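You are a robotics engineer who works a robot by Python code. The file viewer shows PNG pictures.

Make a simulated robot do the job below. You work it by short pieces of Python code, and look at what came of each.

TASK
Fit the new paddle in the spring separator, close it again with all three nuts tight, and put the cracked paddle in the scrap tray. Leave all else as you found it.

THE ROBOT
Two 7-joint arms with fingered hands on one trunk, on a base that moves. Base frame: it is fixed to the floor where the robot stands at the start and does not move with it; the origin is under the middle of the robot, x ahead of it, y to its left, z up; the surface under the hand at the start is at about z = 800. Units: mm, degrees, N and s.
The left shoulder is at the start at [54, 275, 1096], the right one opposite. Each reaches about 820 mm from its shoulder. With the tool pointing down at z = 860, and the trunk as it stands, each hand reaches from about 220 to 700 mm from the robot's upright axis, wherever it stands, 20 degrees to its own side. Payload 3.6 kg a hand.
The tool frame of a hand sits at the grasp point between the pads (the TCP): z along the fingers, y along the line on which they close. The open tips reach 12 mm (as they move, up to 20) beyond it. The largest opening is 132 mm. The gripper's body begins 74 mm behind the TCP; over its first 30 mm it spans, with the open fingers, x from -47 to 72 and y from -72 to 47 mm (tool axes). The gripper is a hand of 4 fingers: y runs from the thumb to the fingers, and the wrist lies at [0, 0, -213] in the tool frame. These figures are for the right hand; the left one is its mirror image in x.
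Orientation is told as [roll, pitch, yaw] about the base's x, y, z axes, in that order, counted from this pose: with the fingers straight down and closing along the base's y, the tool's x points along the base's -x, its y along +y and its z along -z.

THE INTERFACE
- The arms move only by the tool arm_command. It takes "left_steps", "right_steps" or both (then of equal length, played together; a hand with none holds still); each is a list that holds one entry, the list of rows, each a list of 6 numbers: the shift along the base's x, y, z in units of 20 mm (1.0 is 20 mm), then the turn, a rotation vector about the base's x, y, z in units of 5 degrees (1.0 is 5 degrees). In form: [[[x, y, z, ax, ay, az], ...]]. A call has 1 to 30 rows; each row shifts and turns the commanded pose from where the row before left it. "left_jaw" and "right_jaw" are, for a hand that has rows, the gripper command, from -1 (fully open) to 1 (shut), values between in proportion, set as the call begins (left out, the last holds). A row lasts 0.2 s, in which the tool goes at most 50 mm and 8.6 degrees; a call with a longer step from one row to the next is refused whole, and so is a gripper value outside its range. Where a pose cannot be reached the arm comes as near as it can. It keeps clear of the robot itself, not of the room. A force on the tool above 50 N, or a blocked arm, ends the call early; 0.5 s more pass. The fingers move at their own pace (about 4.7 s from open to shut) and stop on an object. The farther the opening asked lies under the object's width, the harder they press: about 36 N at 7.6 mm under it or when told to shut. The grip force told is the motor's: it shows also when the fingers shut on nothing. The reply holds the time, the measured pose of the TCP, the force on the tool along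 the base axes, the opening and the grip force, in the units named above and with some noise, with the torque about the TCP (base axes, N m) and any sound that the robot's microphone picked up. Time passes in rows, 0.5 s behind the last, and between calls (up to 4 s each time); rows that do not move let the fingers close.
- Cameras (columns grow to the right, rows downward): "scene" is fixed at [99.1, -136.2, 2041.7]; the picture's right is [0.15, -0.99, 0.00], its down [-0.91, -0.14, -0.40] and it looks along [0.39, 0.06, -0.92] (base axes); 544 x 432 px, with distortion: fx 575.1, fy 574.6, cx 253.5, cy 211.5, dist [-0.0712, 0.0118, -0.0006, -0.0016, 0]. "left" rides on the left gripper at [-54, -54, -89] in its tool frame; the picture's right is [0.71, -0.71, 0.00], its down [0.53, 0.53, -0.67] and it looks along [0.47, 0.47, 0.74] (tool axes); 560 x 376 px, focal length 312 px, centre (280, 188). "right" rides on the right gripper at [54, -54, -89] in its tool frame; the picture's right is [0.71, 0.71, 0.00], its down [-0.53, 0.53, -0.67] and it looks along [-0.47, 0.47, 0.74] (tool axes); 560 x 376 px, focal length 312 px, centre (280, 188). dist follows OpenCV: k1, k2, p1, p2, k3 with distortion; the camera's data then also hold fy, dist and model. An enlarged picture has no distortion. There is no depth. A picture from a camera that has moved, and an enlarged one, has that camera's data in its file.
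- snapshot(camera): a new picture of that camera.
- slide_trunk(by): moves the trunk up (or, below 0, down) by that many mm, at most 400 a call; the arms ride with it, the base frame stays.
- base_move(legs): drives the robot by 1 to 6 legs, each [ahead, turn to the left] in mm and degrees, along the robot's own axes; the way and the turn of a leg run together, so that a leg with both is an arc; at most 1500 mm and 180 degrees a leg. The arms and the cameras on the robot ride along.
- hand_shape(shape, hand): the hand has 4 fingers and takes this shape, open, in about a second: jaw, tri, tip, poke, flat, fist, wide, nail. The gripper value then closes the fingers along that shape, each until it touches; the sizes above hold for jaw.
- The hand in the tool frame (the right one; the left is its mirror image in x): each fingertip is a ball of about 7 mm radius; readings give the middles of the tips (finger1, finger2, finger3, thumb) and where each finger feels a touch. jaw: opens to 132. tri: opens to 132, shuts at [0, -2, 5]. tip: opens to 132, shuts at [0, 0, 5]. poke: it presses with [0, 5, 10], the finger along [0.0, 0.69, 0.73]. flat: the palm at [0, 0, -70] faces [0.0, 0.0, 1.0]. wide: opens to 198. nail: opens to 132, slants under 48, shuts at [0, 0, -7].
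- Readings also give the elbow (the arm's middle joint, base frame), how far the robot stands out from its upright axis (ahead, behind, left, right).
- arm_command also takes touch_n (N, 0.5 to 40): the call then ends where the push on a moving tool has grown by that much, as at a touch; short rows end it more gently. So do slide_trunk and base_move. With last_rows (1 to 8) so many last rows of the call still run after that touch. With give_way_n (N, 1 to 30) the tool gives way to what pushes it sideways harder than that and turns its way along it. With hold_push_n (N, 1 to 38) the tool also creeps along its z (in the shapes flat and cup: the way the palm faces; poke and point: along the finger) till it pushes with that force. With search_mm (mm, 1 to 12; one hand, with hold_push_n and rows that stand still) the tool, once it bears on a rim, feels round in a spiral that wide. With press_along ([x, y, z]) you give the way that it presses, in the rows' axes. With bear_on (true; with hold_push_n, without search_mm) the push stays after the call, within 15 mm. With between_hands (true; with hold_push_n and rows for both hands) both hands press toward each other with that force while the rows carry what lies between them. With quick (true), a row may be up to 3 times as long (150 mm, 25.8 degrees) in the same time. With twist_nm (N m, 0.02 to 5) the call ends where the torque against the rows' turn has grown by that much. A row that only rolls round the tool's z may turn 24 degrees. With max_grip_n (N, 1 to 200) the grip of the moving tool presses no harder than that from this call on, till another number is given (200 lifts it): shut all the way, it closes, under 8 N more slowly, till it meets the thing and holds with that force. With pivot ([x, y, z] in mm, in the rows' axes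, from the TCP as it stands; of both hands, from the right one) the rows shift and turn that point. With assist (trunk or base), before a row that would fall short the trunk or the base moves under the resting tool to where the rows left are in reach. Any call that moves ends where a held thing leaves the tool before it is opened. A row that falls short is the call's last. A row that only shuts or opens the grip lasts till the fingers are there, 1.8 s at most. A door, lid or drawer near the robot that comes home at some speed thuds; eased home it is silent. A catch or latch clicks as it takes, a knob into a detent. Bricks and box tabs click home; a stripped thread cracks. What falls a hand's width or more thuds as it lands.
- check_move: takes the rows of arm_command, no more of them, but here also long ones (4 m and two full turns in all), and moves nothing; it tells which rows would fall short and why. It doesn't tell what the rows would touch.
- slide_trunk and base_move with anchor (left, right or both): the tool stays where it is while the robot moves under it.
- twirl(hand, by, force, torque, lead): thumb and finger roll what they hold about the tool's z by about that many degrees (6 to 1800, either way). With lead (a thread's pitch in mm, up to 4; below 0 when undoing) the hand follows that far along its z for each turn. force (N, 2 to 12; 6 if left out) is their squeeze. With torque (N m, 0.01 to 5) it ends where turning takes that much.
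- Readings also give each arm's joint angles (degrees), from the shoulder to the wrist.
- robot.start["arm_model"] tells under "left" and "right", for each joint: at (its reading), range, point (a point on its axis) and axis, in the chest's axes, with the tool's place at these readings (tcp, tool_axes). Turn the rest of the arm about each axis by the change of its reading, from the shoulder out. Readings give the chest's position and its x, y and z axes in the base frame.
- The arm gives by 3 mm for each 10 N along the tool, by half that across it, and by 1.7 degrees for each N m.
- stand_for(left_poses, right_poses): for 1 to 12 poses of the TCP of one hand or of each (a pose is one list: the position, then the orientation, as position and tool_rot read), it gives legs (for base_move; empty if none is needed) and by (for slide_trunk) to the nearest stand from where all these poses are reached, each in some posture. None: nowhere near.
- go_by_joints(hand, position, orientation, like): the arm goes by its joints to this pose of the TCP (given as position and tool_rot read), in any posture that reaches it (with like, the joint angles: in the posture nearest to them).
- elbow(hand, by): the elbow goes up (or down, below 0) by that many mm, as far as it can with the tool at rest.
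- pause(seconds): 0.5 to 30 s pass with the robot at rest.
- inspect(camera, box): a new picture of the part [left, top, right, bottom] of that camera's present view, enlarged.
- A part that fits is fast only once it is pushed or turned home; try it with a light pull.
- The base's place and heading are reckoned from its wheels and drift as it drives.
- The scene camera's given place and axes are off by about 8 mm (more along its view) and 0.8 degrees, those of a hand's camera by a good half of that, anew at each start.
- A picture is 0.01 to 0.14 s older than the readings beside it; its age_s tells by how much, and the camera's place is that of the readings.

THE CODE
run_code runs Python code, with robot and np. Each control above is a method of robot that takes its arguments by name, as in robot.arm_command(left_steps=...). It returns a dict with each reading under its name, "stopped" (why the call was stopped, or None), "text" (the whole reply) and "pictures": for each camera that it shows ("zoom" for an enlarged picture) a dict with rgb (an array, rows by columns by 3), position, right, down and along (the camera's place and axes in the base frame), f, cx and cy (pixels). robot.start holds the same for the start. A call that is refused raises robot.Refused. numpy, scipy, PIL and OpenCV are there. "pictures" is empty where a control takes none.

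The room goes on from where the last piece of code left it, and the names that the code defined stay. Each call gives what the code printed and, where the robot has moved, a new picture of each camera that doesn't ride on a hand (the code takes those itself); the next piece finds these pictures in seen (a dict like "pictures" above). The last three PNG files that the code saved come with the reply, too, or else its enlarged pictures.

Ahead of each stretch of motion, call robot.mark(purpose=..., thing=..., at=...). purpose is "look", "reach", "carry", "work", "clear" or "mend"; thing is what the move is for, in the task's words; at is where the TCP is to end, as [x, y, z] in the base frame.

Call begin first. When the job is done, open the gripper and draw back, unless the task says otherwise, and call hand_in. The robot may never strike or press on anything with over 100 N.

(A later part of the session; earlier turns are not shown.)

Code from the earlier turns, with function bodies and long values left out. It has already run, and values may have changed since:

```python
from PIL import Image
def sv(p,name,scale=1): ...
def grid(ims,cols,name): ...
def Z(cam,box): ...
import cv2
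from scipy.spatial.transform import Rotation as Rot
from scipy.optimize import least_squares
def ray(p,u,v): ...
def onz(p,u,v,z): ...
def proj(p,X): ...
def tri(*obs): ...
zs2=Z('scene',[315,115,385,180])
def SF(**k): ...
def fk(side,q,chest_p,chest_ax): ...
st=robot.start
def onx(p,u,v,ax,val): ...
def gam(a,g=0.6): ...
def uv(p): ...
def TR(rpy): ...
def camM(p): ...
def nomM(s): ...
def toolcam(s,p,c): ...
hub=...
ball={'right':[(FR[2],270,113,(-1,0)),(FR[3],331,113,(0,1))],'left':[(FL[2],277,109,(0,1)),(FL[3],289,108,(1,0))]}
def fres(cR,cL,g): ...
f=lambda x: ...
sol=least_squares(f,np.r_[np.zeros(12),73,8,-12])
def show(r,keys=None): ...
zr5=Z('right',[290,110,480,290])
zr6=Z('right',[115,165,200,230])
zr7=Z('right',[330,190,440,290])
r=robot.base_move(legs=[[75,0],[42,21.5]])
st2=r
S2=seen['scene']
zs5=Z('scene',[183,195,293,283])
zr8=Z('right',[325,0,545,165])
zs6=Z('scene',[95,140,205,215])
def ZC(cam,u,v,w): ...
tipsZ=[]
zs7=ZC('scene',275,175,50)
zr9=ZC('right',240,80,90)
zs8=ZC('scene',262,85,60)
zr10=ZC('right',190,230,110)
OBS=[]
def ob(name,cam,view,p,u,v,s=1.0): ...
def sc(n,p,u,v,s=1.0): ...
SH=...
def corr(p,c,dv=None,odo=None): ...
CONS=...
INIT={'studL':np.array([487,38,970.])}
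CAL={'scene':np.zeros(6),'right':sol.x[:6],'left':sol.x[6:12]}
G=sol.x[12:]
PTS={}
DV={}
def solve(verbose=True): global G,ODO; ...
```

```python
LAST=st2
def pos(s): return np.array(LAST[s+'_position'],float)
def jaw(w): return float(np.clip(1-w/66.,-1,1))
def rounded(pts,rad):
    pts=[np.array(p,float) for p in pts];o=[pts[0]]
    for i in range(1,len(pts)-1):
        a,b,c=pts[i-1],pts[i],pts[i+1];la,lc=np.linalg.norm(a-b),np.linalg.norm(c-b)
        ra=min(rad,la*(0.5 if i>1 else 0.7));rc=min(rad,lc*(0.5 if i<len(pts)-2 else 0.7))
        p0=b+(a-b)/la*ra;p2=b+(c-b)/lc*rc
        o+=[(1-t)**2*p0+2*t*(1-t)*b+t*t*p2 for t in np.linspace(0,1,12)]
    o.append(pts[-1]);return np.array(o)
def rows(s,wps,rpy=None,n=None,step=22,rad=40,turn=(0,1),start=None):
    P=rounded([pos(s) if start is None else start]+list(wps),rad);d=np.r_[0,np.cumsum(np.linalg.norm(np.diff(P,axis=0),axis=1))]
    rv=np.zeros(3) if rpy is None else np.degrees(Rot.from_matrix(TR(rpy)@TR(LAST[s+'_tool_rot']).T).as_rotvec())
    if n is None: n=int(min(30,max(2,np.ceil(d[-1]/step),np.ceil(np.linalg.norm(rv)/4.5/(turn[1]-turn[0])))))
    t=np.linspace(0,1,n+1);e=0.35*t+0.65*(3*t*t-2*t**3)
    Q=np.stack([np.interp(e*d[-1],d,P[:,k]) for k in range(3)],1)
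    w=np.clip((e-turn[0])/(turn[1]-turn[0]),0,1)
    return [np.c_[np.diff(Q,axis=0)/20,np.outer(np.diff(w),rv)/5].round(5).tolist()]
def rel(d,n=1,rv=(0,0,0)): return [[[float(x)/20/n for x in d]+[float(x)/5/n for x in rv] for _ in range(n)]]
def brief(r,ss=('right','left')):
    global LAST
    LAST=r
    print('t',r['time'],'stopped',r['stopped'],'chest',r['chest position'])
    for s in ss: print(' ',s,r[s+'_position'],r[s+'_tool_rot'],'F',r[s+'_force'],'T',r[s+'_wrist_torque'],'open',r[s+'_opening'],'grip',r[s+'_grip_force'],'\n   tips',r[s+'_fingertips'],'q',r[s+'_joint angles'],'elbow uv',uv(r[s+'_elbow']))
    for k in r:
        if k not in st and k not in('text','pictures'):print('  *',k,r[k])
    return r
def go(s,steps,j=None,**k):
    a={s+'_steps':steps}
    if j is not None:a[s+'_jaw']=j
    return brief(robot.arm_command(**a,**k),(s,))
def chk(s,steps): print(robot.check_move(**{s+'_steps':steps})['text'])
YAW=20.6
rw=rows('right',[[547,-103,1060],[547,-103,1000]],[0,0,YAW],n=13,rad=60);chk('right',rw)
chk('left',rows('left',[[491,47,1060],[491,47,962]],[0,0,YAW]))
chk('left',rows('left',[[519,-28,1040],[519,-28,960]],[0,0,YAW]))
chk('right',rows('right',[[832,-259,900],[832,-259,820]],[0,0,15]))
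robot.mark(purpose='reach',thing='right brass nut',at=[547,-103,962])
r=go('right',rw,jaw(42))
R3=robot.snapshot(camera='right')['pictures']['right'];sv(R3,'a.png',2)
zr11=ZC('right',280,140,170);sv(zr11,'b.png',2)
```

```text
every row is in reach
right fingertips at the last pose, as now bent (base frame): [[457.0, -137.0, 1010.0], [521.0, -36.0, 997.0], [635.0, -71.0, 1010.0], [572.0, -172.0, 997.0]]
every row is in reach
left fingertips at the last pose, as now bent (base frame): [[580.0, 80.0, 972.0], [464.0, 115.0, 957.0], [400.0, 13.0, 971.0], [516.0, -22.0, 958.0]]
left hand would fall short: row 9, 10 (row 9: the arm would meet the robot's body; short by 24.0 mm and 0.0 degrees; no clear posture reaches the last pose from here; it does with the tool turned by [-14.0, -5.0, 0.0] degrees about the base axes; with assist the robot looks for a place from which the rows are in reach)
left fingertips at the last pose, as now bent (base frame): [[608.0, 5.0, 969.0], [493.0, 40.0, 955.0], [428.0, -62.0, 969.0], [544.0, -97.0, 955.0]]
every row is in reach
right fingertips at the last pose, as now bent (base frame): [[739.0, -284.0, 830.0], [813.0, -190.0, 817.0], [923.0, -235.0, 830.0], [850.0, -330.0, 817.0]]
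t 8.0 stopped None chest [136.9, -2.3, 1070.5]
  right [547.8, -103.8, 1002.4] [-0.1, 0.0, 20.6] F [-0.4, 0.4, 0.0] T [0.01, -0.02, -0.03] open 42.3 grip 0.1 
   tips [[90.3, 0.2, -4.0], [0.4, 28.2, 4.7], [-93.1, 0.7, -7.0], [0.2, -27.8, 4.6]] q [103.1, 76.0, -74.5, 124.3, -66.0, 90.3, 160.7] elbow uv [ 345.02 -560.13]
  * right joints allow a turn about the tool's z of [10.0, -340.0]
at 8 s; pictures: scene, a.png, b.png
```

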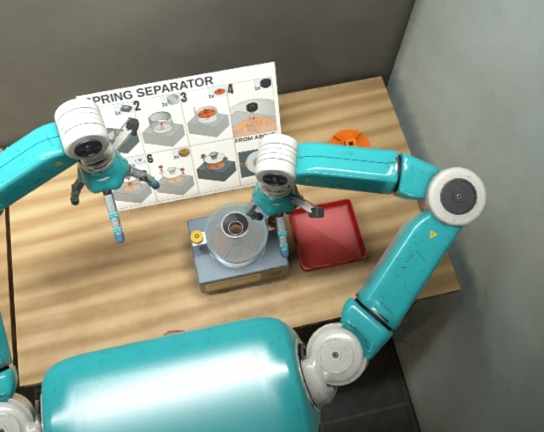

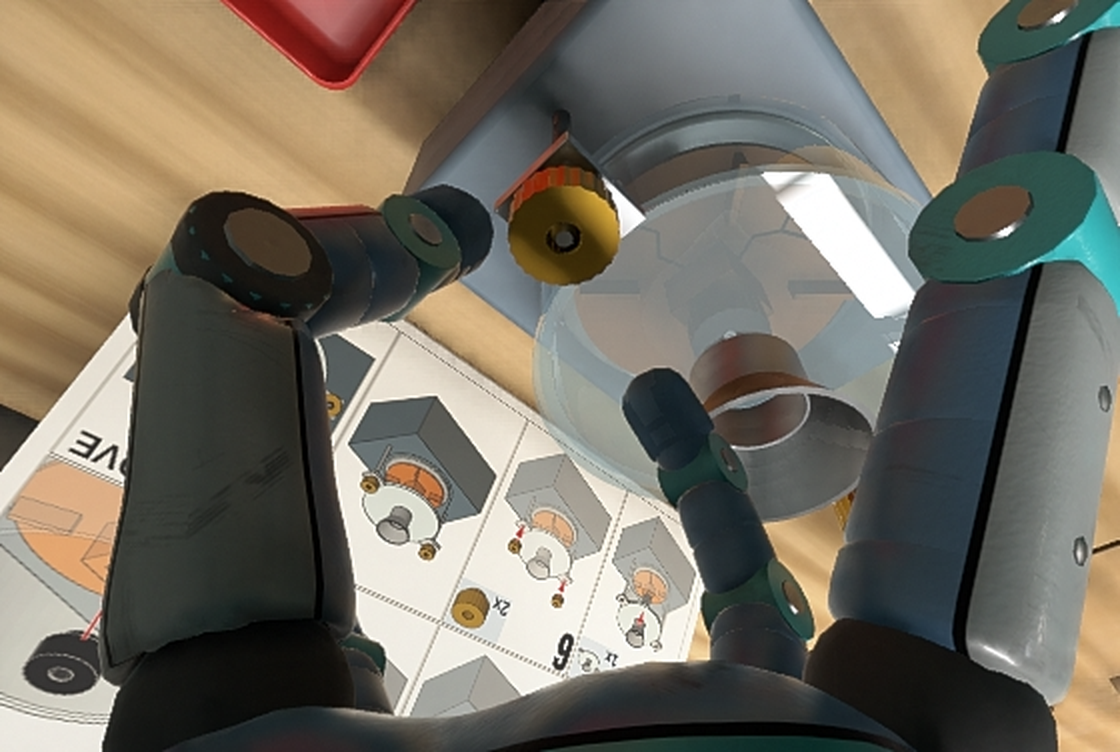

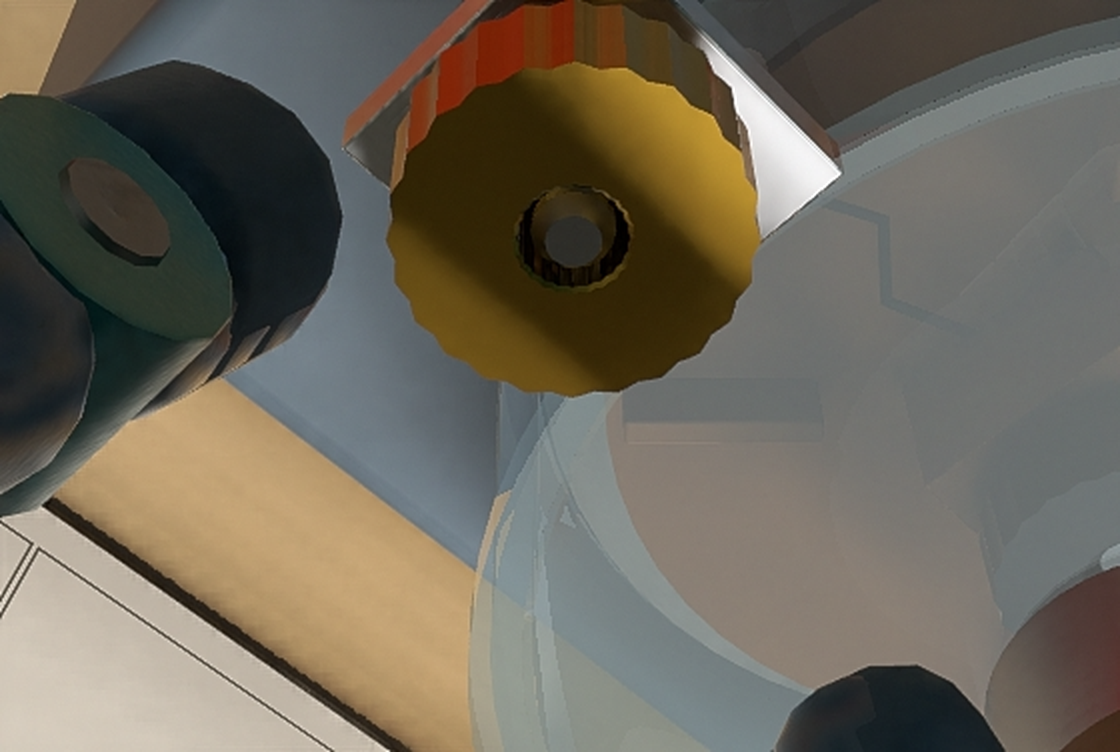

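```python
zr12=ZC('right',365,170,250);sv(zr12,'a.png',2)
zr13=ZC('right',250,260,170);sv(zr13,'b.png',2)
zr14=ZC('right',290,90,150);sv(zr14,'c.png',2)
for n,u,v,s in (('studR',573,242,1),('earR_fr',344,148,1),('earR_nl',842,173,1),('cr2',884,220,1.5)): ob(n,'right','R3',zr11,u/2,v/2,s)
solve(['studR','studL','studC','earR_nr'])
def CC(p,cam,view=None): return corr(p,CAL[cam],DV.get(view))
print(zr11['position'],proj(CC(zr11,'right','R3'),PTS['cr1'])*2,proj(CC(zr11,'right','R3'),PTS['cr2'])*2)
```

```text
cal {'scene': array([ 4.02, 19.61, -2.72,  0.87, -0.46,  1.09]), 'right': array([-1.01,  3.29,  0.52,  0.2 ,  0.06, -0.2 ]), 'left': array([ 0.56,  2.1 , -8.02,  0.1 ,  0.09,  0.07])} sd {'scene': array([3.25, 3.19, 2.32, 0.17, 0.17, 0.11]), 'right': array([0.29, 0.51, 0.65, 0.14, 0.13, 0.09]), 'left': array([0.67, 0.65, 0.7 , 0.24, 0.31, 0.18])} odo [ 0.97 -5.78  0.27] G [ 68.93   6.76 -11.57] cost 96.31196216588162 79
earR_nr [ 539.46 -118.52  947.66] [0.65 0.59 1.03]
studC [518.98 -28.2  927.83] [0.66 0.59 1.24]
studL [490.95  46.46 962.97] [0.73 0.67 1.04]
studR [ 546.93 -102.98  962.97] [0.61 0.56 1.02]
res studR S [-0.17 -1.42]
res footL R0 [-4.57  7.48]
res earL_nr R0 [-1.19  4.03]
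res sh3 R0 [-2.87 -0.73]
res sh4 R0 [-3.02  1.73]
res sh6 S [ 0.95 -2.58]
res sh6 R0 [ 5.98 -4.56]
{'R0': array([ 0.02, -0.11,  0.8 , -0.11,  0.11,  0.03]), 'R2': array([ 0.31,  0.4 , -0.43,  0.08, -0.06,  0.11]), 'R3': array([ 0.31,  0.15, -0.01,  0.05, -0.04, -0.02])}
[ 515.6 -172.4 1091.6] [[785.73 192.4 ]] [[884.22 221.64]]
at 8 s; pictures: a.png, b.png, c.png
```

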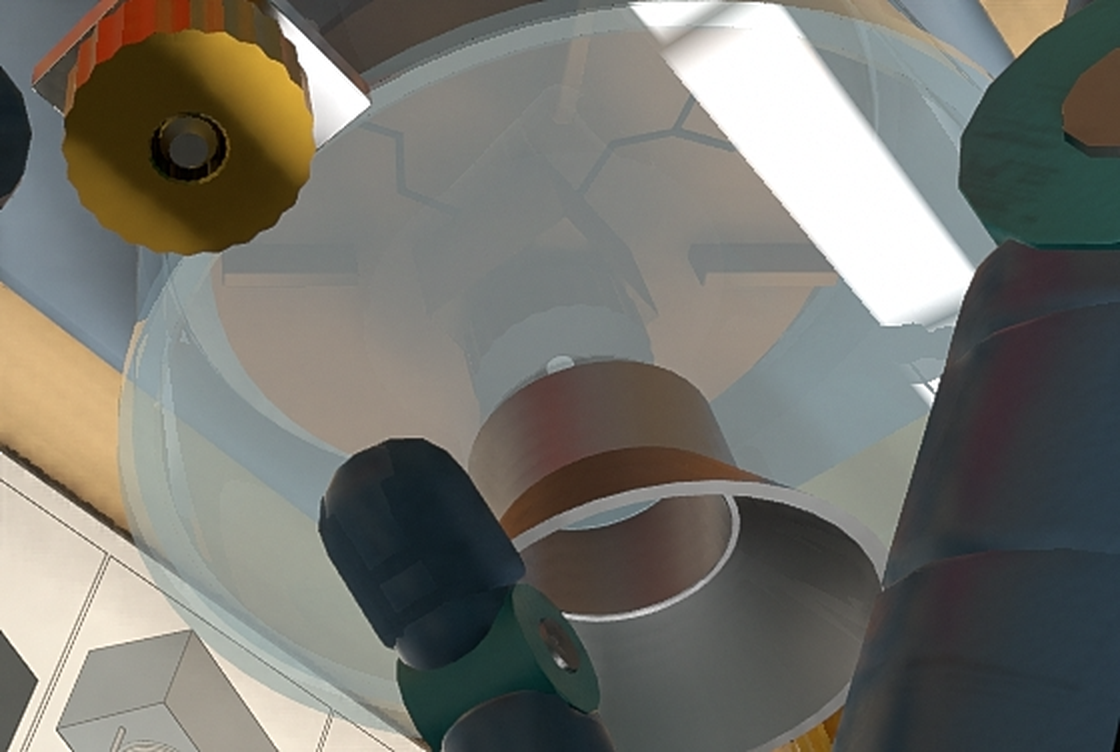

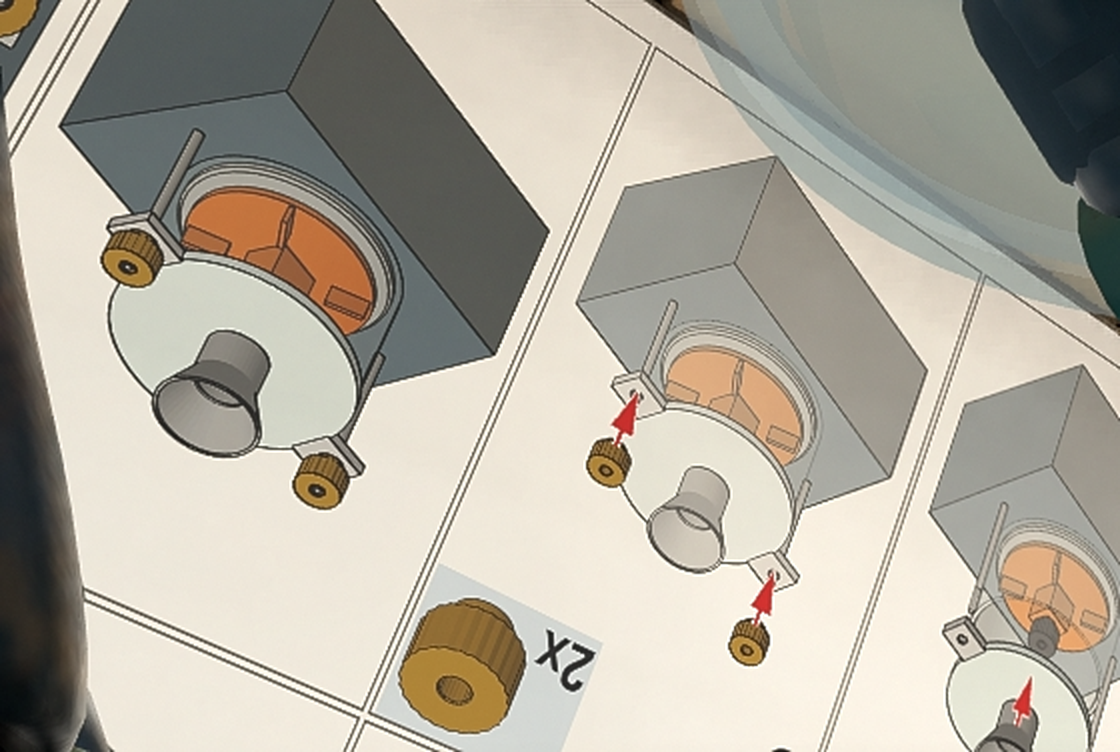

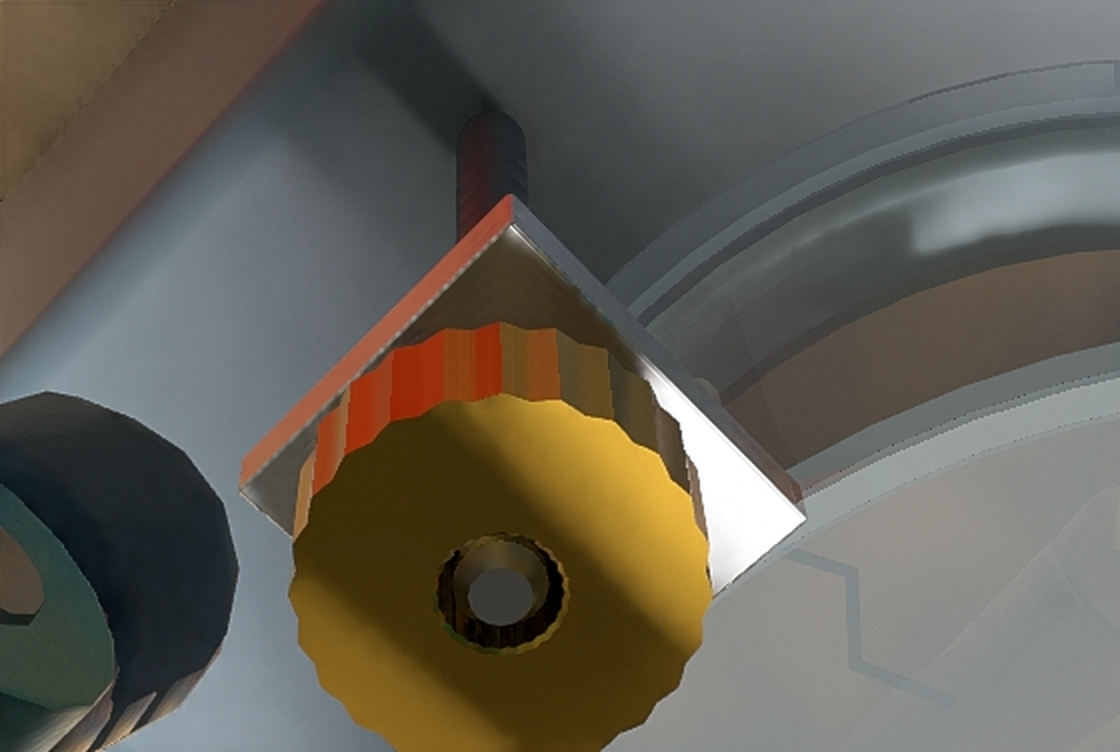

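```python
for n,u,v,s in (('earR_nr',510,225,1),('footR',491,142,1.5)): ob(n,'right','R3',zr14,u/2,v/2,s)
for n,u,v,s in (('studC',560,364,1),('crY',678,130,1)): ob(n,'right','R3',zr12,u/2,v/2,s)
ob('sh6','right','R3',zr13,607/2,469/2,1)
OBS[:]=[o for o in OBS if not(o[0]=='footL' and o[2]=='R0')]
solve(['studR','studL','studC','earR_nr','footR','crY'])
def circfit(obs,x0,fix=()):
    x0=np.array(x0,float);free=[i for i in range(4) if i not in fix]
    def f(y):
        x=x0.copy();x[free]=y
        return [np.linalg.norm(onz(p,u/2,v/2,x[2])[:2]-x[:2])-x[3] for p,pts in obs for u,v in pts]
    s=least_squares(f,x0[free]);x=x0.copy();x[free]=s.x;return x,np.abs(s.fun).max().round(2)
cs5=CC(zs5,'scene');c12=CC(zr12,'right','R3');c8=CC(zr8,'right','R2');c14=CC(zr14,'right','R3');c11=CC(zr11,'right','R3')
print('funnel top',circfit([(cs5,[(378,293),(657,293),(520,164),(520,422)]),(c12,[(710,480),(600,503),(800,493),(865,540),(530,537)]),(c8,[(585,600),(700,455),(620,668),(800,419)])],[519,-28,980,28]))
print('neck top',circfit([(cs5,[(447,325),(595,325),(521,256),(521,395)]),(c12,[(742,520),(610,622),(700,583)])],[519,-28,965,15]))
print('neck bottom',circfit([(c12,[(620,360),(540,379),(690,386),(475,445)]),(c8,[(690,395),(577,490),(620,420)])],[*PTS['studC'][:2],948,15],fix=(0,1)))
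print('lid',circfit([(cs5,[(210,360),(838,370),(525,68)]),(c12,[(118,400),(200,590),(140,290)])],[*PTS['studC'][:2],947,66],fix=(2,)))
print('nut top',circfit([(cs5,[(835,252),(964,252),(900,193),(900,310)]),(c11,[(387,236),(761,224),(576,62),(596,396),(443,365),(724,333),(420,136),(713,112)])],[547,-103,963,13]))
print('nut bot',circfit([(c14,[(501,322),(393,348),(609,348),(317,421)])],[*PTS['studR'][:2],952,13.3],fix=(0,1,3)))
print('hole',circfit([(c14,[(432,594),(570,594),(500,532),(500,655)])],[*PTS['studR'][:2],963,4],fix=(2,)))
print('stud r',np.linalg.norm(onz(c14,456/2,142/2,884)-onz(c14,526/2,142/2,884))/2, np.linalg.norm(onz(c14,468/2,596/2,963)-onz(c14,532/2,596/2,963))/2)
# finger joints in the tool frame
def ontool(s,p,u,v,ax,val): return onx(toolcam(s,p,CAL[s]),u/2,v/2,ax,val)
print('thumb distal',ontool('right',zr11,120,207,0,6.76),'f2 distal',ontool('right',zr12,561,644,0,6.76),'thumb mid',ontool('right',R3,268,241,0,8.5),'f2 mid',ontool('right',R3,793,596,0,8),'f1 mid',ontool('right',R3,993,211,1,-8),'f1 distal',ontool('right',R3,1045,10,1,-6.8))
```

```text
cal {'scene': array([ 1.73, 25.57, -1.5 ,  1.16, -0.36,  1.39]), 'right': array([-1.26,  3.21,  0.63,  0.15,  0.19, -0.21]), 'left': array([ 0.57,  2.06, -7.89,  0.08,  0.08,  0.07])} sd {'scene': array([3.18, 3.01, 2.31, 0.16, 0.16, 0.1 ]), 'right': array([0.27, 0.5 , 0.65, 0.13, 0.12, 0.08]), 'left': array([0.67, 0.65, 0.69, 0.23, 0.3 , 0.18])} odo [ 1.12 -1.04 -0.18] G [ 68.84   6.79 -11.6 ] cost 127.76521003792634 87
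crY [490.38 -39.59 896.07] [0.7  0.67 1.17]
earR_nr [ 539.16 -118.05  948.11] [0.59 0.55 0.99]
footR [ 546.66 -102.87  885.8 ] [0.66 0.6  1.41]
studC [518.73 -28.05 927.81] [0.63 0.58 1.08]
studL [491.21  46.66 963.73] [0.7  0.65 0.98]
studR [ 546.58 -102.75  963.72] [0.59 0.55 0.96]
res studR S [-0.14 -1.92]
res studC S [0.8  3.37]
res earR_nr S [-0.31 -2.23]
res crY S [0.49 2.32]
res earL_nr R0 [-1.2   3.71]
res sh3 R0 [-2.25  0.82]
res sh4 R0 [-3.25  1.88]
res sh6 S [ 1.31 -3.83]
res sh6 R0 [ 4.28 -5.17]
res studC R3 [-2.09  2.14]
res sh6 R3 [ 3.5  -0.41]
{'R0': array([ 0.02, -0.02,  1.26, -0.24,  0.01, -0.01]), 'R2': array([ 0.2 ,  0.16,  0.65,  0.07, -0.05, -0.02]), 'R3': array([ 0.99,  0.76, -1.09,  0.19,  0.05,  0.28])}
funnel top (array([518.12, -28.14, 984.01,  28.06]), np.float64(1.07))
neck top (array([518.5 , -28.38, 964.98,  15.36]), np.float64(0.47))
neck bottom (array([518.73, -28.05, 947.44,  16.39]), np.float64(0.63))
lid (array([517.46, -29.08, 947.  ,  65.63]), np.float64(4.12))
nut top (array([ 546.39, -102.68,  963.41,   13.29]), np.float64(1.09))
nut bot (array([ 546.58, -102.75,  953.84,   13.3 ]), np.float64(0.13))
hole (array([ 546.76, -102.42,  963.  ,    4.29]), np.float64(0.0))
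stud r 3.0647610762492272 1.992483812915806
thumb distal [  6.76 -35.25  -9.91] f2 distal [ 6.76 41.79 -6.13] thumb mid [  8.5  -51.03 -35.35] f2 mid [  8.    49.53 -33.79] f1 mid [ 59.97  -8.   -40.1 ] f1 distal [ 76.48  -6.8  -16.66]
at 8 s; pictures: none, as the robot has not moved
```

```python
PAIRS=[('right',(zr11,120/2,207/2),(zr12,563/2,644/2))]
FS={'scene':0.,'right':0.,'left':0.}
def wf(p,k): q=dict(p);q['f']=p['f']*(1+k/100);q['fy']=p.get('fy',p['f'])*(1+k/100);return q
def solve(verbose=True,fsig=1.0):
    global G,ODO,so
    names=sorted({o[0] for o in OBS});views=sorted({o[2] for o in OBS if o[1]!='scene'})
    X0=[]
    for n in names:
        oo=[(o[3],o[4],o[5]) for o in OBS if o[0]==n]
        X0.append(PTS[n] if n in PTS else INIT[n] if n in INIT else tri(*oo)[0])
    npair=len(PAIRS);k0=27+2*npair
    x0=np.r_[CAL['scene'],CAL['right'],CAL['left'],G,np.zeros(3),list(FS.values()),[33,-10]*npair,np.zeros(6*len(views)),np.ravel(X0)]
    def un(x):
        C={'scene':x[:6],'right':x[6:12],'left':x[12:18]};k=k0+6*len(views)
        return C,x[18:21],x[21:24],dict(zip(views,x[k0:k].reshape(-1,6))),dict(zip(names,x[k:].reshape(-1,3))),dict(zip(FS,x[24:27])),x[27:k0].reshape(-1,2)
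    def F(x,parts=False):
        C,g,odo,dv,P,fs,pr=un(x);o=[];cache={}
        for n,cam,view,p,u,v,s in OBS:
            key=(view,tuple(p['position']))
            if key not in cache: cache[key]=corr(p,C[cam],dv.get(view),odo if view in('R0','L0') else None)
            q=wf(p,fs[cam]);q.update({k:cache[key][k] for k in('position','right','down','along')})
            o+=list((proj(q,P[n])[0]-[u,v])/s)
        a=[];b=[]
        for p,u,v,s,sg in SH:
            X=np.array(st2[s+'_position'])+TR(st2[s+'_tool_rot'])@[g[1],sg*g[0],g[2]]
            a+=list((proj(wf(corr(p,C['scene']),fs['scene']),X)[0]-[u,v])/6)
        tc=lambda s,p: wf(toolcam(s,p,C[s]),fs[s])
        for s in('right','left'):
            for p,u,v,A,B in hub[s]: b+=list((proj(tc(s,p),[A[0]*g[0]+B[0]*g[1],A[1]*g[0]+B[1]*g[1],g[2]])[0]-[u,v])/6)
            for p,u,v,A in ball[s]: b+=list((proj(tc(s,p),[A[0]*72.8,A[1]*72.8,5])[0]-[u,v])/10)
        for (s,t,f2),(rr,zc) in zip(PAIRS,pr):
            sg=1 if s=='right' else -1
            b+=list((proj(tc(s,t[0]),[sg*g[1],-rr,zc])[0]-t[1:])/3)+list((proj(tc(s,f2[0]),[sg*g[1],rr,zc])[0]-f2[1:])/3)
        c=[]
        for cc in CONS:c+=list(cc(P))
        if parts:return np.array(a),np.array(b),np.array(c)
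        o+=a+b+c
        o+=list(C['scene']/[8,8,12,.8,.8,.8])+list(C['right']/[4,4,6,.45,.45,.45])+list(C['left']/[4,4,6,.45,.45,.45])+list(odo/[5,5,.7])+[v/fsig for v in fs.values()]
        for v in dv.values(): o+=list(v/[.7,.7,.7,.12,.12,.12])
        return np.array(o)
    so=least_squares(F,x0,max_nfev=12);C,G,ODO,dv,P,fs,pr=un(so.x);CAL.update(C);PTS.update(P);DV.update(dv);FS.update(fs)
    sd=np.sqrt(np.diag(np.linalg.pinv(so.jac.T@so.jac)));SD=un(sd)
    print('cal',CAL,'odo',ODO,'G',G,'fs',so.x[24:27],sd[24:27],'pairs',pr,'cost',so.cost,len(so.fun)-len(x0))
    for n in names:
        if verbose is True or n in verbose:print(n,P[n],SD[4][n])
    for i,o in enumerate(OBS):
        e=so.fun[2*i:2*i+2]
        if np.abs(e).max()>2:print('res',o[0],o[2],e*o[6])
    print(DV);print(F(so.x,True))
def CC(p,cam,view=None): return wf(corr(p,CAL[cam],DV.get(view)),FS[cam])
def TC(s,p): return wf(toolcam(s,p,CAL[s]),FS[s])
solve(True)
```

```text
cal {'scene': array([  2.52,  26.71, -12.1 ,   1.21,  -0.39,   1.31]), 'right': array([-1.8 ,  2.87,  0.72,  0.04,  0.34, -0.24]), 'left': array([ 0.74,  1.39, -7.39, -0.12, -0.03,  0.06])} odo [ 1.77 -0.99 -0.19] G [ 68.75   7.31 -11.87] fs [ 1.01 -0.07 -0.34] [0.73 0.47 0.91] pairs [[ 35.94 -10.95]] cost 132.1101543142098 89
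cr1 [538.85 -64.3  896.92] [0.86 0.91 1.56]
cr2 [530.09 -57.18 897.92] [0.79 0.87 1.49]
crY [490.27 -39.98 896.89] [0.79 0.84 1.43]
earL_fr [507.85  34.79 948.74] [0.81 0.83 1.25]
earL_nr [483.83  25.95 948.55] [0.8  0.82 1.25]
earR_fr [ 562.78 -109.15  948.64] [0.69 0.69 1.23]
earR_nl [528.78 -91.85 948.68] [0.65 0.7  1.22]
earR_nr [ 539.14 -118.27  948.67] [0.65 0.66 1.22]
footL [491.09  46.21 886.68] [0.82 0.83 1.6 ]
footR [ 546.56 -103.05  886.66] [0.73 0.73 1.59]
pb_nl [ 818.03 -250.19  809.31] [2.16 1.59 2.9 ]
pb_nr [ 822.74 -274.7   813.2 ] [2.24 1.62 2.96]
ph_fl [ 839.27 -242.81  832.28] [2.14 1.57 2.74]
ph_nl [ 819.   -249.56  826.23] [2.1  1.55 2.76]
ph_nr [ 822.62 -274.57  831.61] [2.16 1.58 2.81]
sh1 [ 723.05 -102.19  815.46] [1.24 1.25 2.45]
sh2 [731.54 -94.44 834.61] [1.21 1.22 2.31]
sh3 [744.54 -81.08 864.86] [1.16 1.16 2.01]
sh4 [732.2  -46.4  864.89] [1.45 1.16 2.33]
sh5 [797.81 -23.73 992.71] [1.04 0.95 1.5 ]
sh6 [708.94 186.91 833.93] [1.5  1.78 2.39]
studC [518.57 -28.4  928.48] [0.7  0.71 1.28]
studL [490.97  46.17 964.16] [0.77 0.77 1.2 ]
studR [ 546.53 -102.98  964.15] [0.65 0.67 1.18]
res studR S [-0.07 -1.94]
res studC S [0.79 3.31]
res earR_nr S [-0.21 -2.32]
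res crY S [0.46 2.31]
res earL_nr R0 [-1.32  3.42]
res sh3 R0 [-2.22  0.89]
res sh4 R0 [-3.27  1.89]
res sh6 S [ 1.27 -3.72]
res sh6 R0 [ 4.2  -5.11]
res studC R3 [-2.09  2.15]
res sh6 R3 [ 3.36 -0.35]
{'R0': array([ 0.03, -0.02,  0.98, -0.28,  0.02, -0.01]), 'R2': array([ 0.13,  0.18,  0.59,  0.05, -0.04, -0.03]), 'R3': array([ 0.82,  0.78, -0.91,  0.18,  0.04,  0.27])}
(array([ 0.36,  1.54, -0.71,  0.48, -0.27, -1.54, -0.99, -2.74]), array([ 2.21, -0.47,  1.17, -0.49, -1.64, -0.22,  0.21,  0.17, -0.26,
       -0.01, -0.01,  0.32,  0.1 , -0.01,  0.01, -0.02, -0.55,  0.11,
        0.53, -0.01,  0.17, -0.  , -0.36, -0.61, -3.65,  1.55]), array([-0.12,  0.26, -0.39, -0.14,  0.05,  0.11,  0.87, -0.  ,  0.03,
       -0.08, -0.4 ,  0.25]))
at 8 s; pictures: none, as the robot has not moved
```

```python
def up(p,k=2,g=0.8): return np.ascontiguousarray(cv2.resize(gam(p['rgb'],g),None,fx=k,fy=k,interpolation=cv2.INTER_CUBIC))
def poly(im,c,X,col=(255,0,0),k=2,closed=False):
    cv2.polylines(im,[np.round((proj(c,X)*k-.5)*8).astype(np.int32)],closed,col,1,cv2.LINE_AA,3)
def circ(c,r,a=(1,0,0),b=(0,1,0)): return [np.array(c)+r*(np.cos(t)*np.array(a)+np.sin(t)*np.array(b)) for t in np.linspace(0,2*np.pi,61)]
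def sphere(im,c,X,r,col=(255,0,0)):
    d=np.array(X)-c['position'];d/=np.linalg.norm(d);a=np.cross(d,[0,0,1.]);a/=np.linalg.norm(a);poly(im,c,circ(X,r,a,np.cross(d,a)),col)
z=ZC('right',285,165,240);im=up(z,g=.6)
for t in LAST['right_fingertips']:sphere(im,TC('right',z),t,7.5)
poly(im,TC('right',z),[[0,0,0],[0,0,120]],(0,255,0))
Image.fromarray(im).save('a.png')
```

```text
at 8 s; pictures: a.png
```

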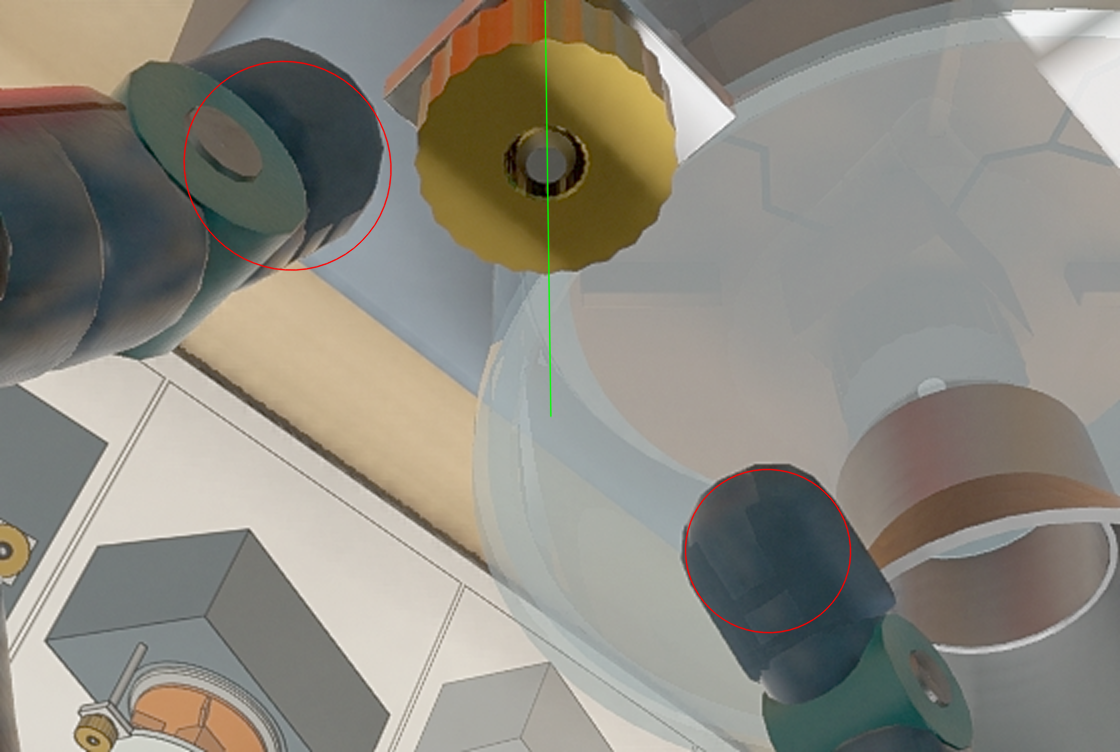

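```python
def intool(s,p,view,X):
    c=CC(p,s,view);t=TC(s,p);return t['position']+camM(t)@(camM(c).T@(np.array(X)-c['position']))
xt=intool('right',zr11,'R3',PTS['studR']);print(xt)
d=TR([0,0,YAW])@xt;print(d)
r=go('right',rows('right',[pos('right')+d],n=4))
zr15=ZC('right',285,165,240);im=up(zr15,g=.6)
for t in LAST['right_fingertips']:sphere(im,TC('right',zr15),t,7.5)
poly(im,TC('right',zr15),circ([0,0,0],13.3),(0,255,0));poly(im,TC('right',zr15),circ([0,0,0],2),(0,255,0))
Image.fromarray(im).save('a.png');print(zr15['position'])
```

```text
[ 0.92 -1.03 37.91]
[ -0.5   -1.29 -37.91]
t 9.1 stopped None chest [136.9, -2.6, 1070.6]
  right [545.7, -106.1, 965.4] [0.0, 0.0, 20.6] F [0.5, -0.2, 1.3] T [0.07, -0.01, 0.0] open 41.9 grip 0.1 
   tips [[90.3, 0.2, -4.0], [0.4, 26.8, 4.7], [-93.1, 0.7, -7.0], [0.2, -27.8, 4.6]] q [98.9, 75.7, -76.4, 127.2, -71.0, 86.3, 162.1] elbow uv [ 350.49 -559.06]
  * right_touch [None, [0.0, 52.0, -19.5], None, None]
  * right joints allow a turn about the tool's z of [10.0, -340.0]
[ 513.1 -175.5 1052.8]
at 9 s; pictures: scene, a.png
```

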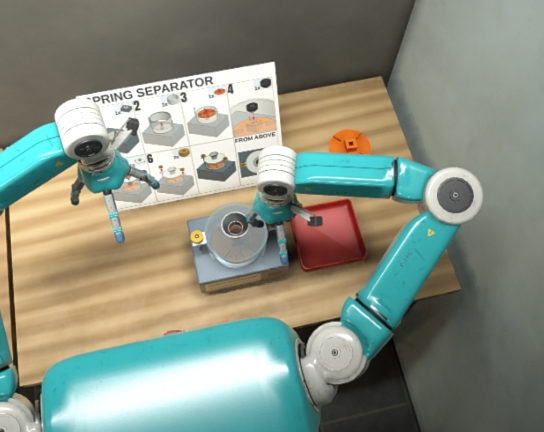

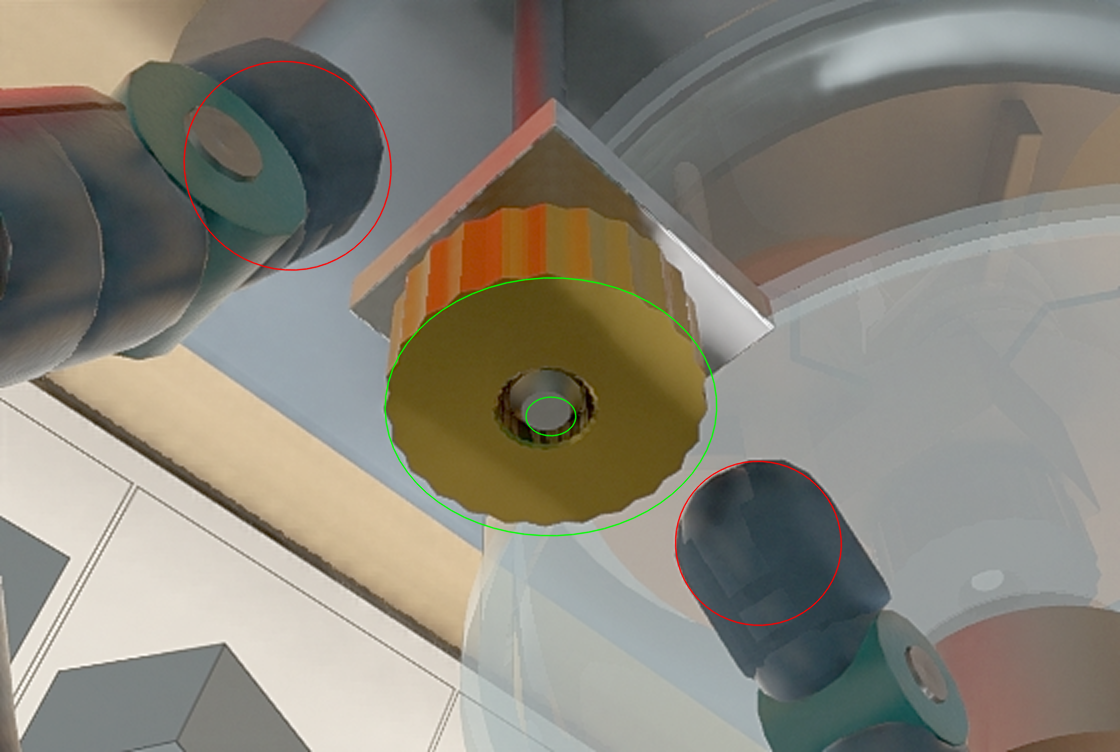

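```python
for n,u,v,s in (('studR',546,411,.7),('earR_nr',554,130,1),('earR_fr',350,314,1),('earR_nl',775,326,1),('studC',986,580,1)): ob(n,'right','R4',zr15,u/2,v/2,s)
solve(['studR','studC','studL','earR_nr'])
print(intool('right',zr15,'R4',PTS['studR']),intool('right',zr15,'R4',PTS['earR_nr']))
tc=TC('right',zr15)
NP=[(385,410),(707,405),(551,275),(548,526),(428,489),(667,488),(411,334),(685,337)]
for rr in (13,13.3):print(circfit([(tc,NP)],[0,0,0,rr],fix=(3,)))
print(fk('right',LAST['right_joint angles'],np.array(LAST['chest position']),LAST['chest axes'])[0])
```

```text
cal {'scene': array([  0.96,  24.87, -12.28,   1.08,  -0.29,   1.3 ]), 'right': array([-1.78,  3.13,  0.82,  0.15,  0.32, -0.22]), 'left': array([ 0.74,  1.45, -7.38, -0.11, -0.02,  0.06])} odo [ 1.19 -1.95 -0.18] G [ 68.72   7.29 -11.9 ] fs [ 0.82 -0.16 -0.34] [0.73 0.45 0.91] pairs [[ 35.91 -11.04]] cost 141.31276406501894 99
earR_nr [ 538.65 -119.    947.84] [0.55 0.61 1.08]
studC [518.   -28.93 927.47] [0.6  0.66 1.1 ]
studL [490.34  45.84 963.38] [0.69 0.73 1.06]
studR [ 546.12 -103.69  963.35] [0.55 0.63 1.04]
res studR S [ 0.01 -1.93]
res studC S [0.73 3.47]
res earR_nr S [-0.28 -2.23]
res crY S [0.53 2.38]
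res earL_nr R0 [-1.24  3.59]
res sh3 R0 [-2.27  0.76]
res sh4 R0 [-3.23  1.87]
res sh6 S [ 1.29 -3.8 ]
res sh6 R0 [ 4.22 -5.25]
res studC R3 [-2.09  2.13]
res sh6 R3 [ 3.47 -0.31]
{'R0': array([ 0.02, -0.04,  1.1 , -0.28,  0.02, -0.  ]), 'R2': array([ 0.11, -0.16,  0.36, -0.  , -0.02, -0.02]), 'R3': array([ 0.4 ,  0.04, -1.24,  0.15,  0.06,  0.3 ]), 'R4': array([ 1.05,  1.5 ,  0.68,  0.11, -0.06, -0.08])}
(array([ 0.59,  1.03, -0.69,  0.04, -0.57, -1.81, -1.61, -2.91]), array([ 2.32, -0.59,  1.08, -0.79, -1.52, -0.12,  0.3 ,  0.21, -0.2 ,
        0.04,  0.05,  0.33,  0.09, -0.01,  0.02, -0.01, -0.54,  0.12,
        0.52, -0.04,  0.17, -0.02, -0.32, -0.63, -3.61,  1.6 ]), array([ 0.04,  0.41, -0.4 , -0.12,  0.11,  0.11,  1.18,  0.04, -0.08,
        0.16, -0.45,  0.18]))
[-0.82  0.32  1.6 ] [ 11.55 -11.43  17.08]
(array([-0.19, -0.34,  0.54, 13.  ]), np.float64(0.22))
(array([-1.37,  0.88,  2.63, 13.3 ]), np.float64(0.23))
[ 544.27 -104.89  966.18]
at 9 s; pictures: none, as the robot has not moved
```

```python
robot.mark(purpose='work',thing='right brass nut',at=[546,-104,964])
r=go('right',rel(TR([0,0,YAW])@[-0.6,0.3,0.9],2),jaw(20),max_grip_n=8)
za=ZC('right',285,165,240)
r=robot.twirl(hand='right',by=-360,force=8,lead=-1.0);print(r['text']);brief(r,('right',))
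zb_=ZC('right',285,165,240)
Image.fromarray(up(za,g=.6)).save('a.png');Image.fromarray(up(zb_,g=.6)).save('b.png')
```

```text
t 11.2 stopped None chest [136.6, -2.4, 1070.6]
  right [545.4, -104.1, 962.6] [-0.1, 0.0, 20.7] F [-1.6, 0.1, 0.3] T [0.04, 0.01, 0.01] open 26.5 grip 7.6 
   tips [[82.1, -0.3, 2.3], [0.1, 17.4, 3.8], [-84.5, 0.2, 0.6], [-0.2, -18.1, 3.3]] q [98.8, 75.5, -76.5, 127.2, -71.3, 86.2, 162.2] elbow uv [ 351.73 -561.91]
  * right_touch [None, [-0.8, 11.5, 4.1], None, [0.1, -14.2, 3.6]]
  * right joints allow a turn about the tool's z of [10.0, -340.0]
time: 48.4
left_position: [496.8, 182.3, 1114.5]
left_tool_rot: [0.0, 0.1, 20.7]
left_force: [0.1, 0.8, -0.8]
left_mean force: [0.0, -0.09, 0.03]
left_wrist_torque: [0.02, -0.06, 0.02]
left_opening: 131.8
left_grip_force: 0.0
left_shape: tip
left_fingertips: [[-96.2, 0.3, -9.2], [0.6, 72.8, 5.6], [96.2, 0.7, -8.6], [0.2, -73.6, 4.3]]
left_joint angles: [109.5, 33.2, -55.1, 83.3, -71.8, 112.8, -9.5]
left_elbow: [343.3, 393.0, 1208.9]
right_position: [596.3, -101.8, 959.2]
right_tool_rot: [6.8, 2.2, 127.2]
right_force: [-0.4, 0.1, 0.9]
right_mean force: [0.28, 0.05, 0.17]
right_wrist_torque: [0.05, 0.08, -0.03]
right_opening: 0.0
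right_grip_force: 36.1
right_shape: tip
right_fingertips: [[78.1, -0.7, 3.2], [0.0, 4.5, 5.5], [-81.3, 0.1, 2.1], [-0.4, -0.5, 0.6]]
right_touch: [-, -, [-81.4, -1.0, 7.9], -]
right_joint angles: [87.0, 66.5, -64.1, 111.4, -74.9, 101.7, 48.9]
right_elbow: [558.0, -365.1, 1140.2]
trunk travel left (down, up): [-348.0, 328.0]
robot x, y, heading: [125.2, -5.8, 20.8]
stands out: [522.0, 261.0, 369.0, 549.0]
chest position: [136.9, -2.3, 1070.6]
chest axes: [[0.9338, 0.3519, -0.0648], [-0.3527, 0.9358, 0.0], [0.0606, 0.0229, 0.9979]]
fingers rolled: -79.0
strokes: 4
stopped: the grip shut on nothing
t 48.4 stopped the grip shut on nothing chest [136.9, -2.3, 1070.6]
  right [596.3, -101.8, 959.2] [6.8, 2.2, 127.2] F [-0.4, 0.1, 0.9] T [0.05, 0.08, -0.03] open 0.0 grip 36.1 
   tips [[78.1, -0.7, 3.2], [0.0, 4.5, 5.5], [-81.3, 0.1, 2.1], [-0.4, -0.5, 0.6]] q [87.0, 66.5, -64.1, 111.4, -74.9, 101.7, 48.9] elbow uv [ 385.36 -544.2 ]
  * left_mean force [0.0, -0.09, 0.03]
  * right_mean force [0.28, 0.05, 0.17]
  * right_touch [None, None, [-81.4, -1.0, 7.9], None]
  * fingers rolled -79.0
  * strokes 4
at 48 s; pictures: scene, a.png, b.png
```

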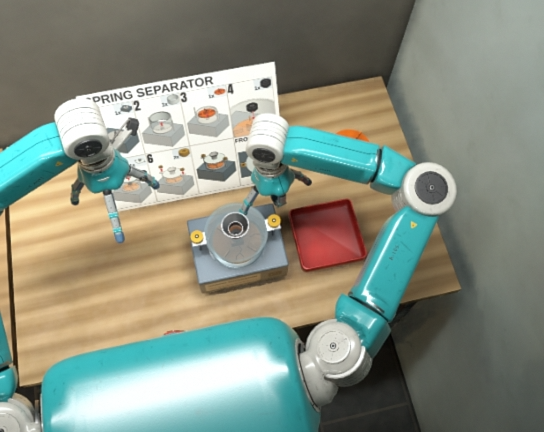

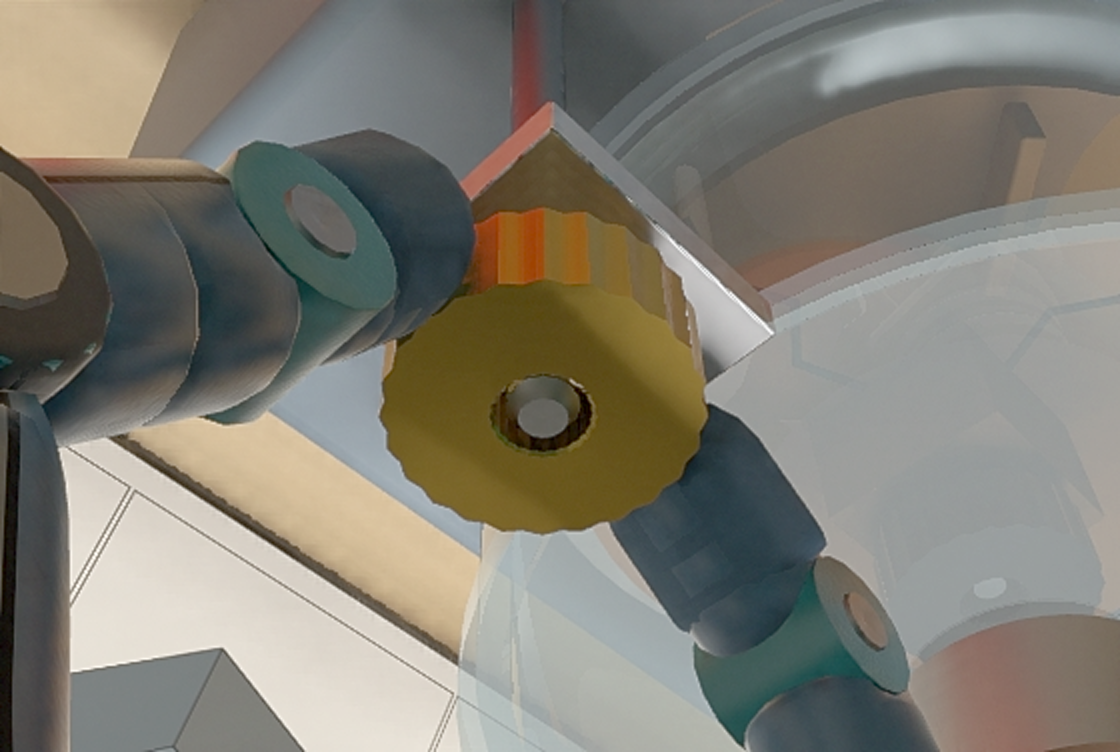

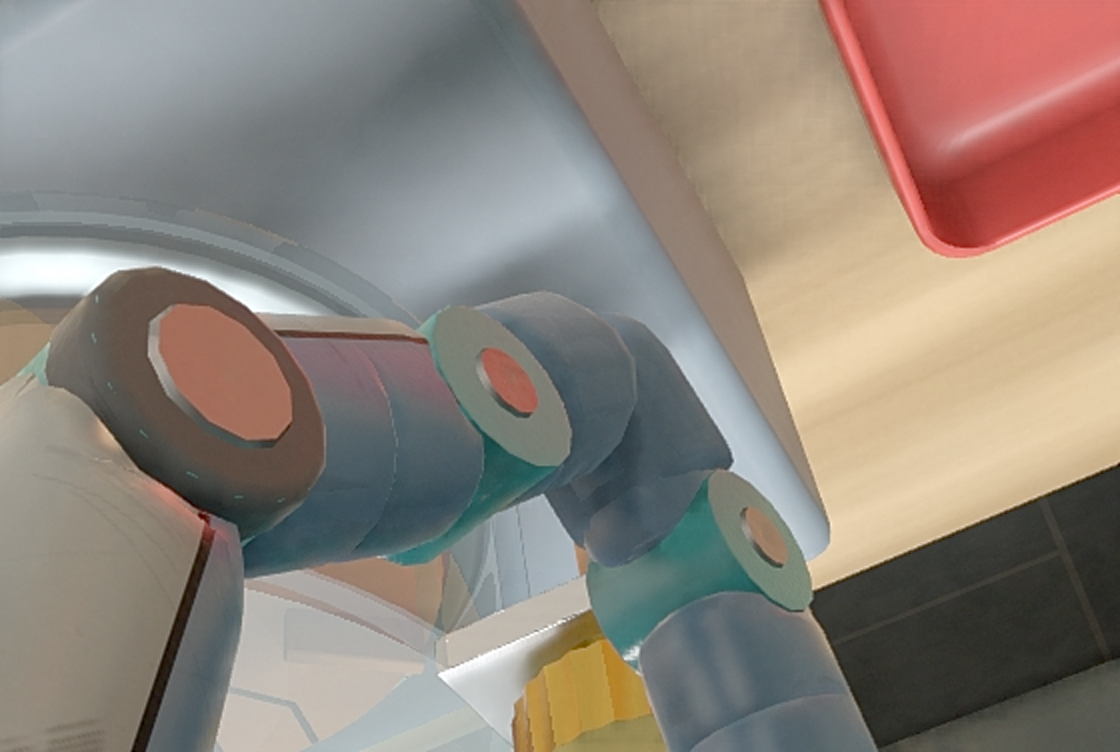

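```python
zs9=Z('scene',[183,195,293,283]);sv(zs9,'a.png',2)
p=robot.snapshot(camera='right')['pictures']['right'];sv(p,'b.png',2)
T=TR(LAST['right_tool_rot'])
for t in LAST['right_fingertips']+[LAST['right_touch'][2]]:
    X=pos('right')+T@np.array(t);print(X,np.linalg.norm(X[:2]-PTS['studC'][:2]))
```

```text
[ 643.81 -163.87  958.94] 184.49283421736953
[ 592.34 -105.05  954.28] 106.39279435877377
[546.95 -37.36 954.01] 30.159160071727865
[ 596.41 -101.24  958.53] 106.66687826408173
[547.35 -37.22 948.12] 30.503123763291963
at 48 s; pictures: a.png, b.png
```

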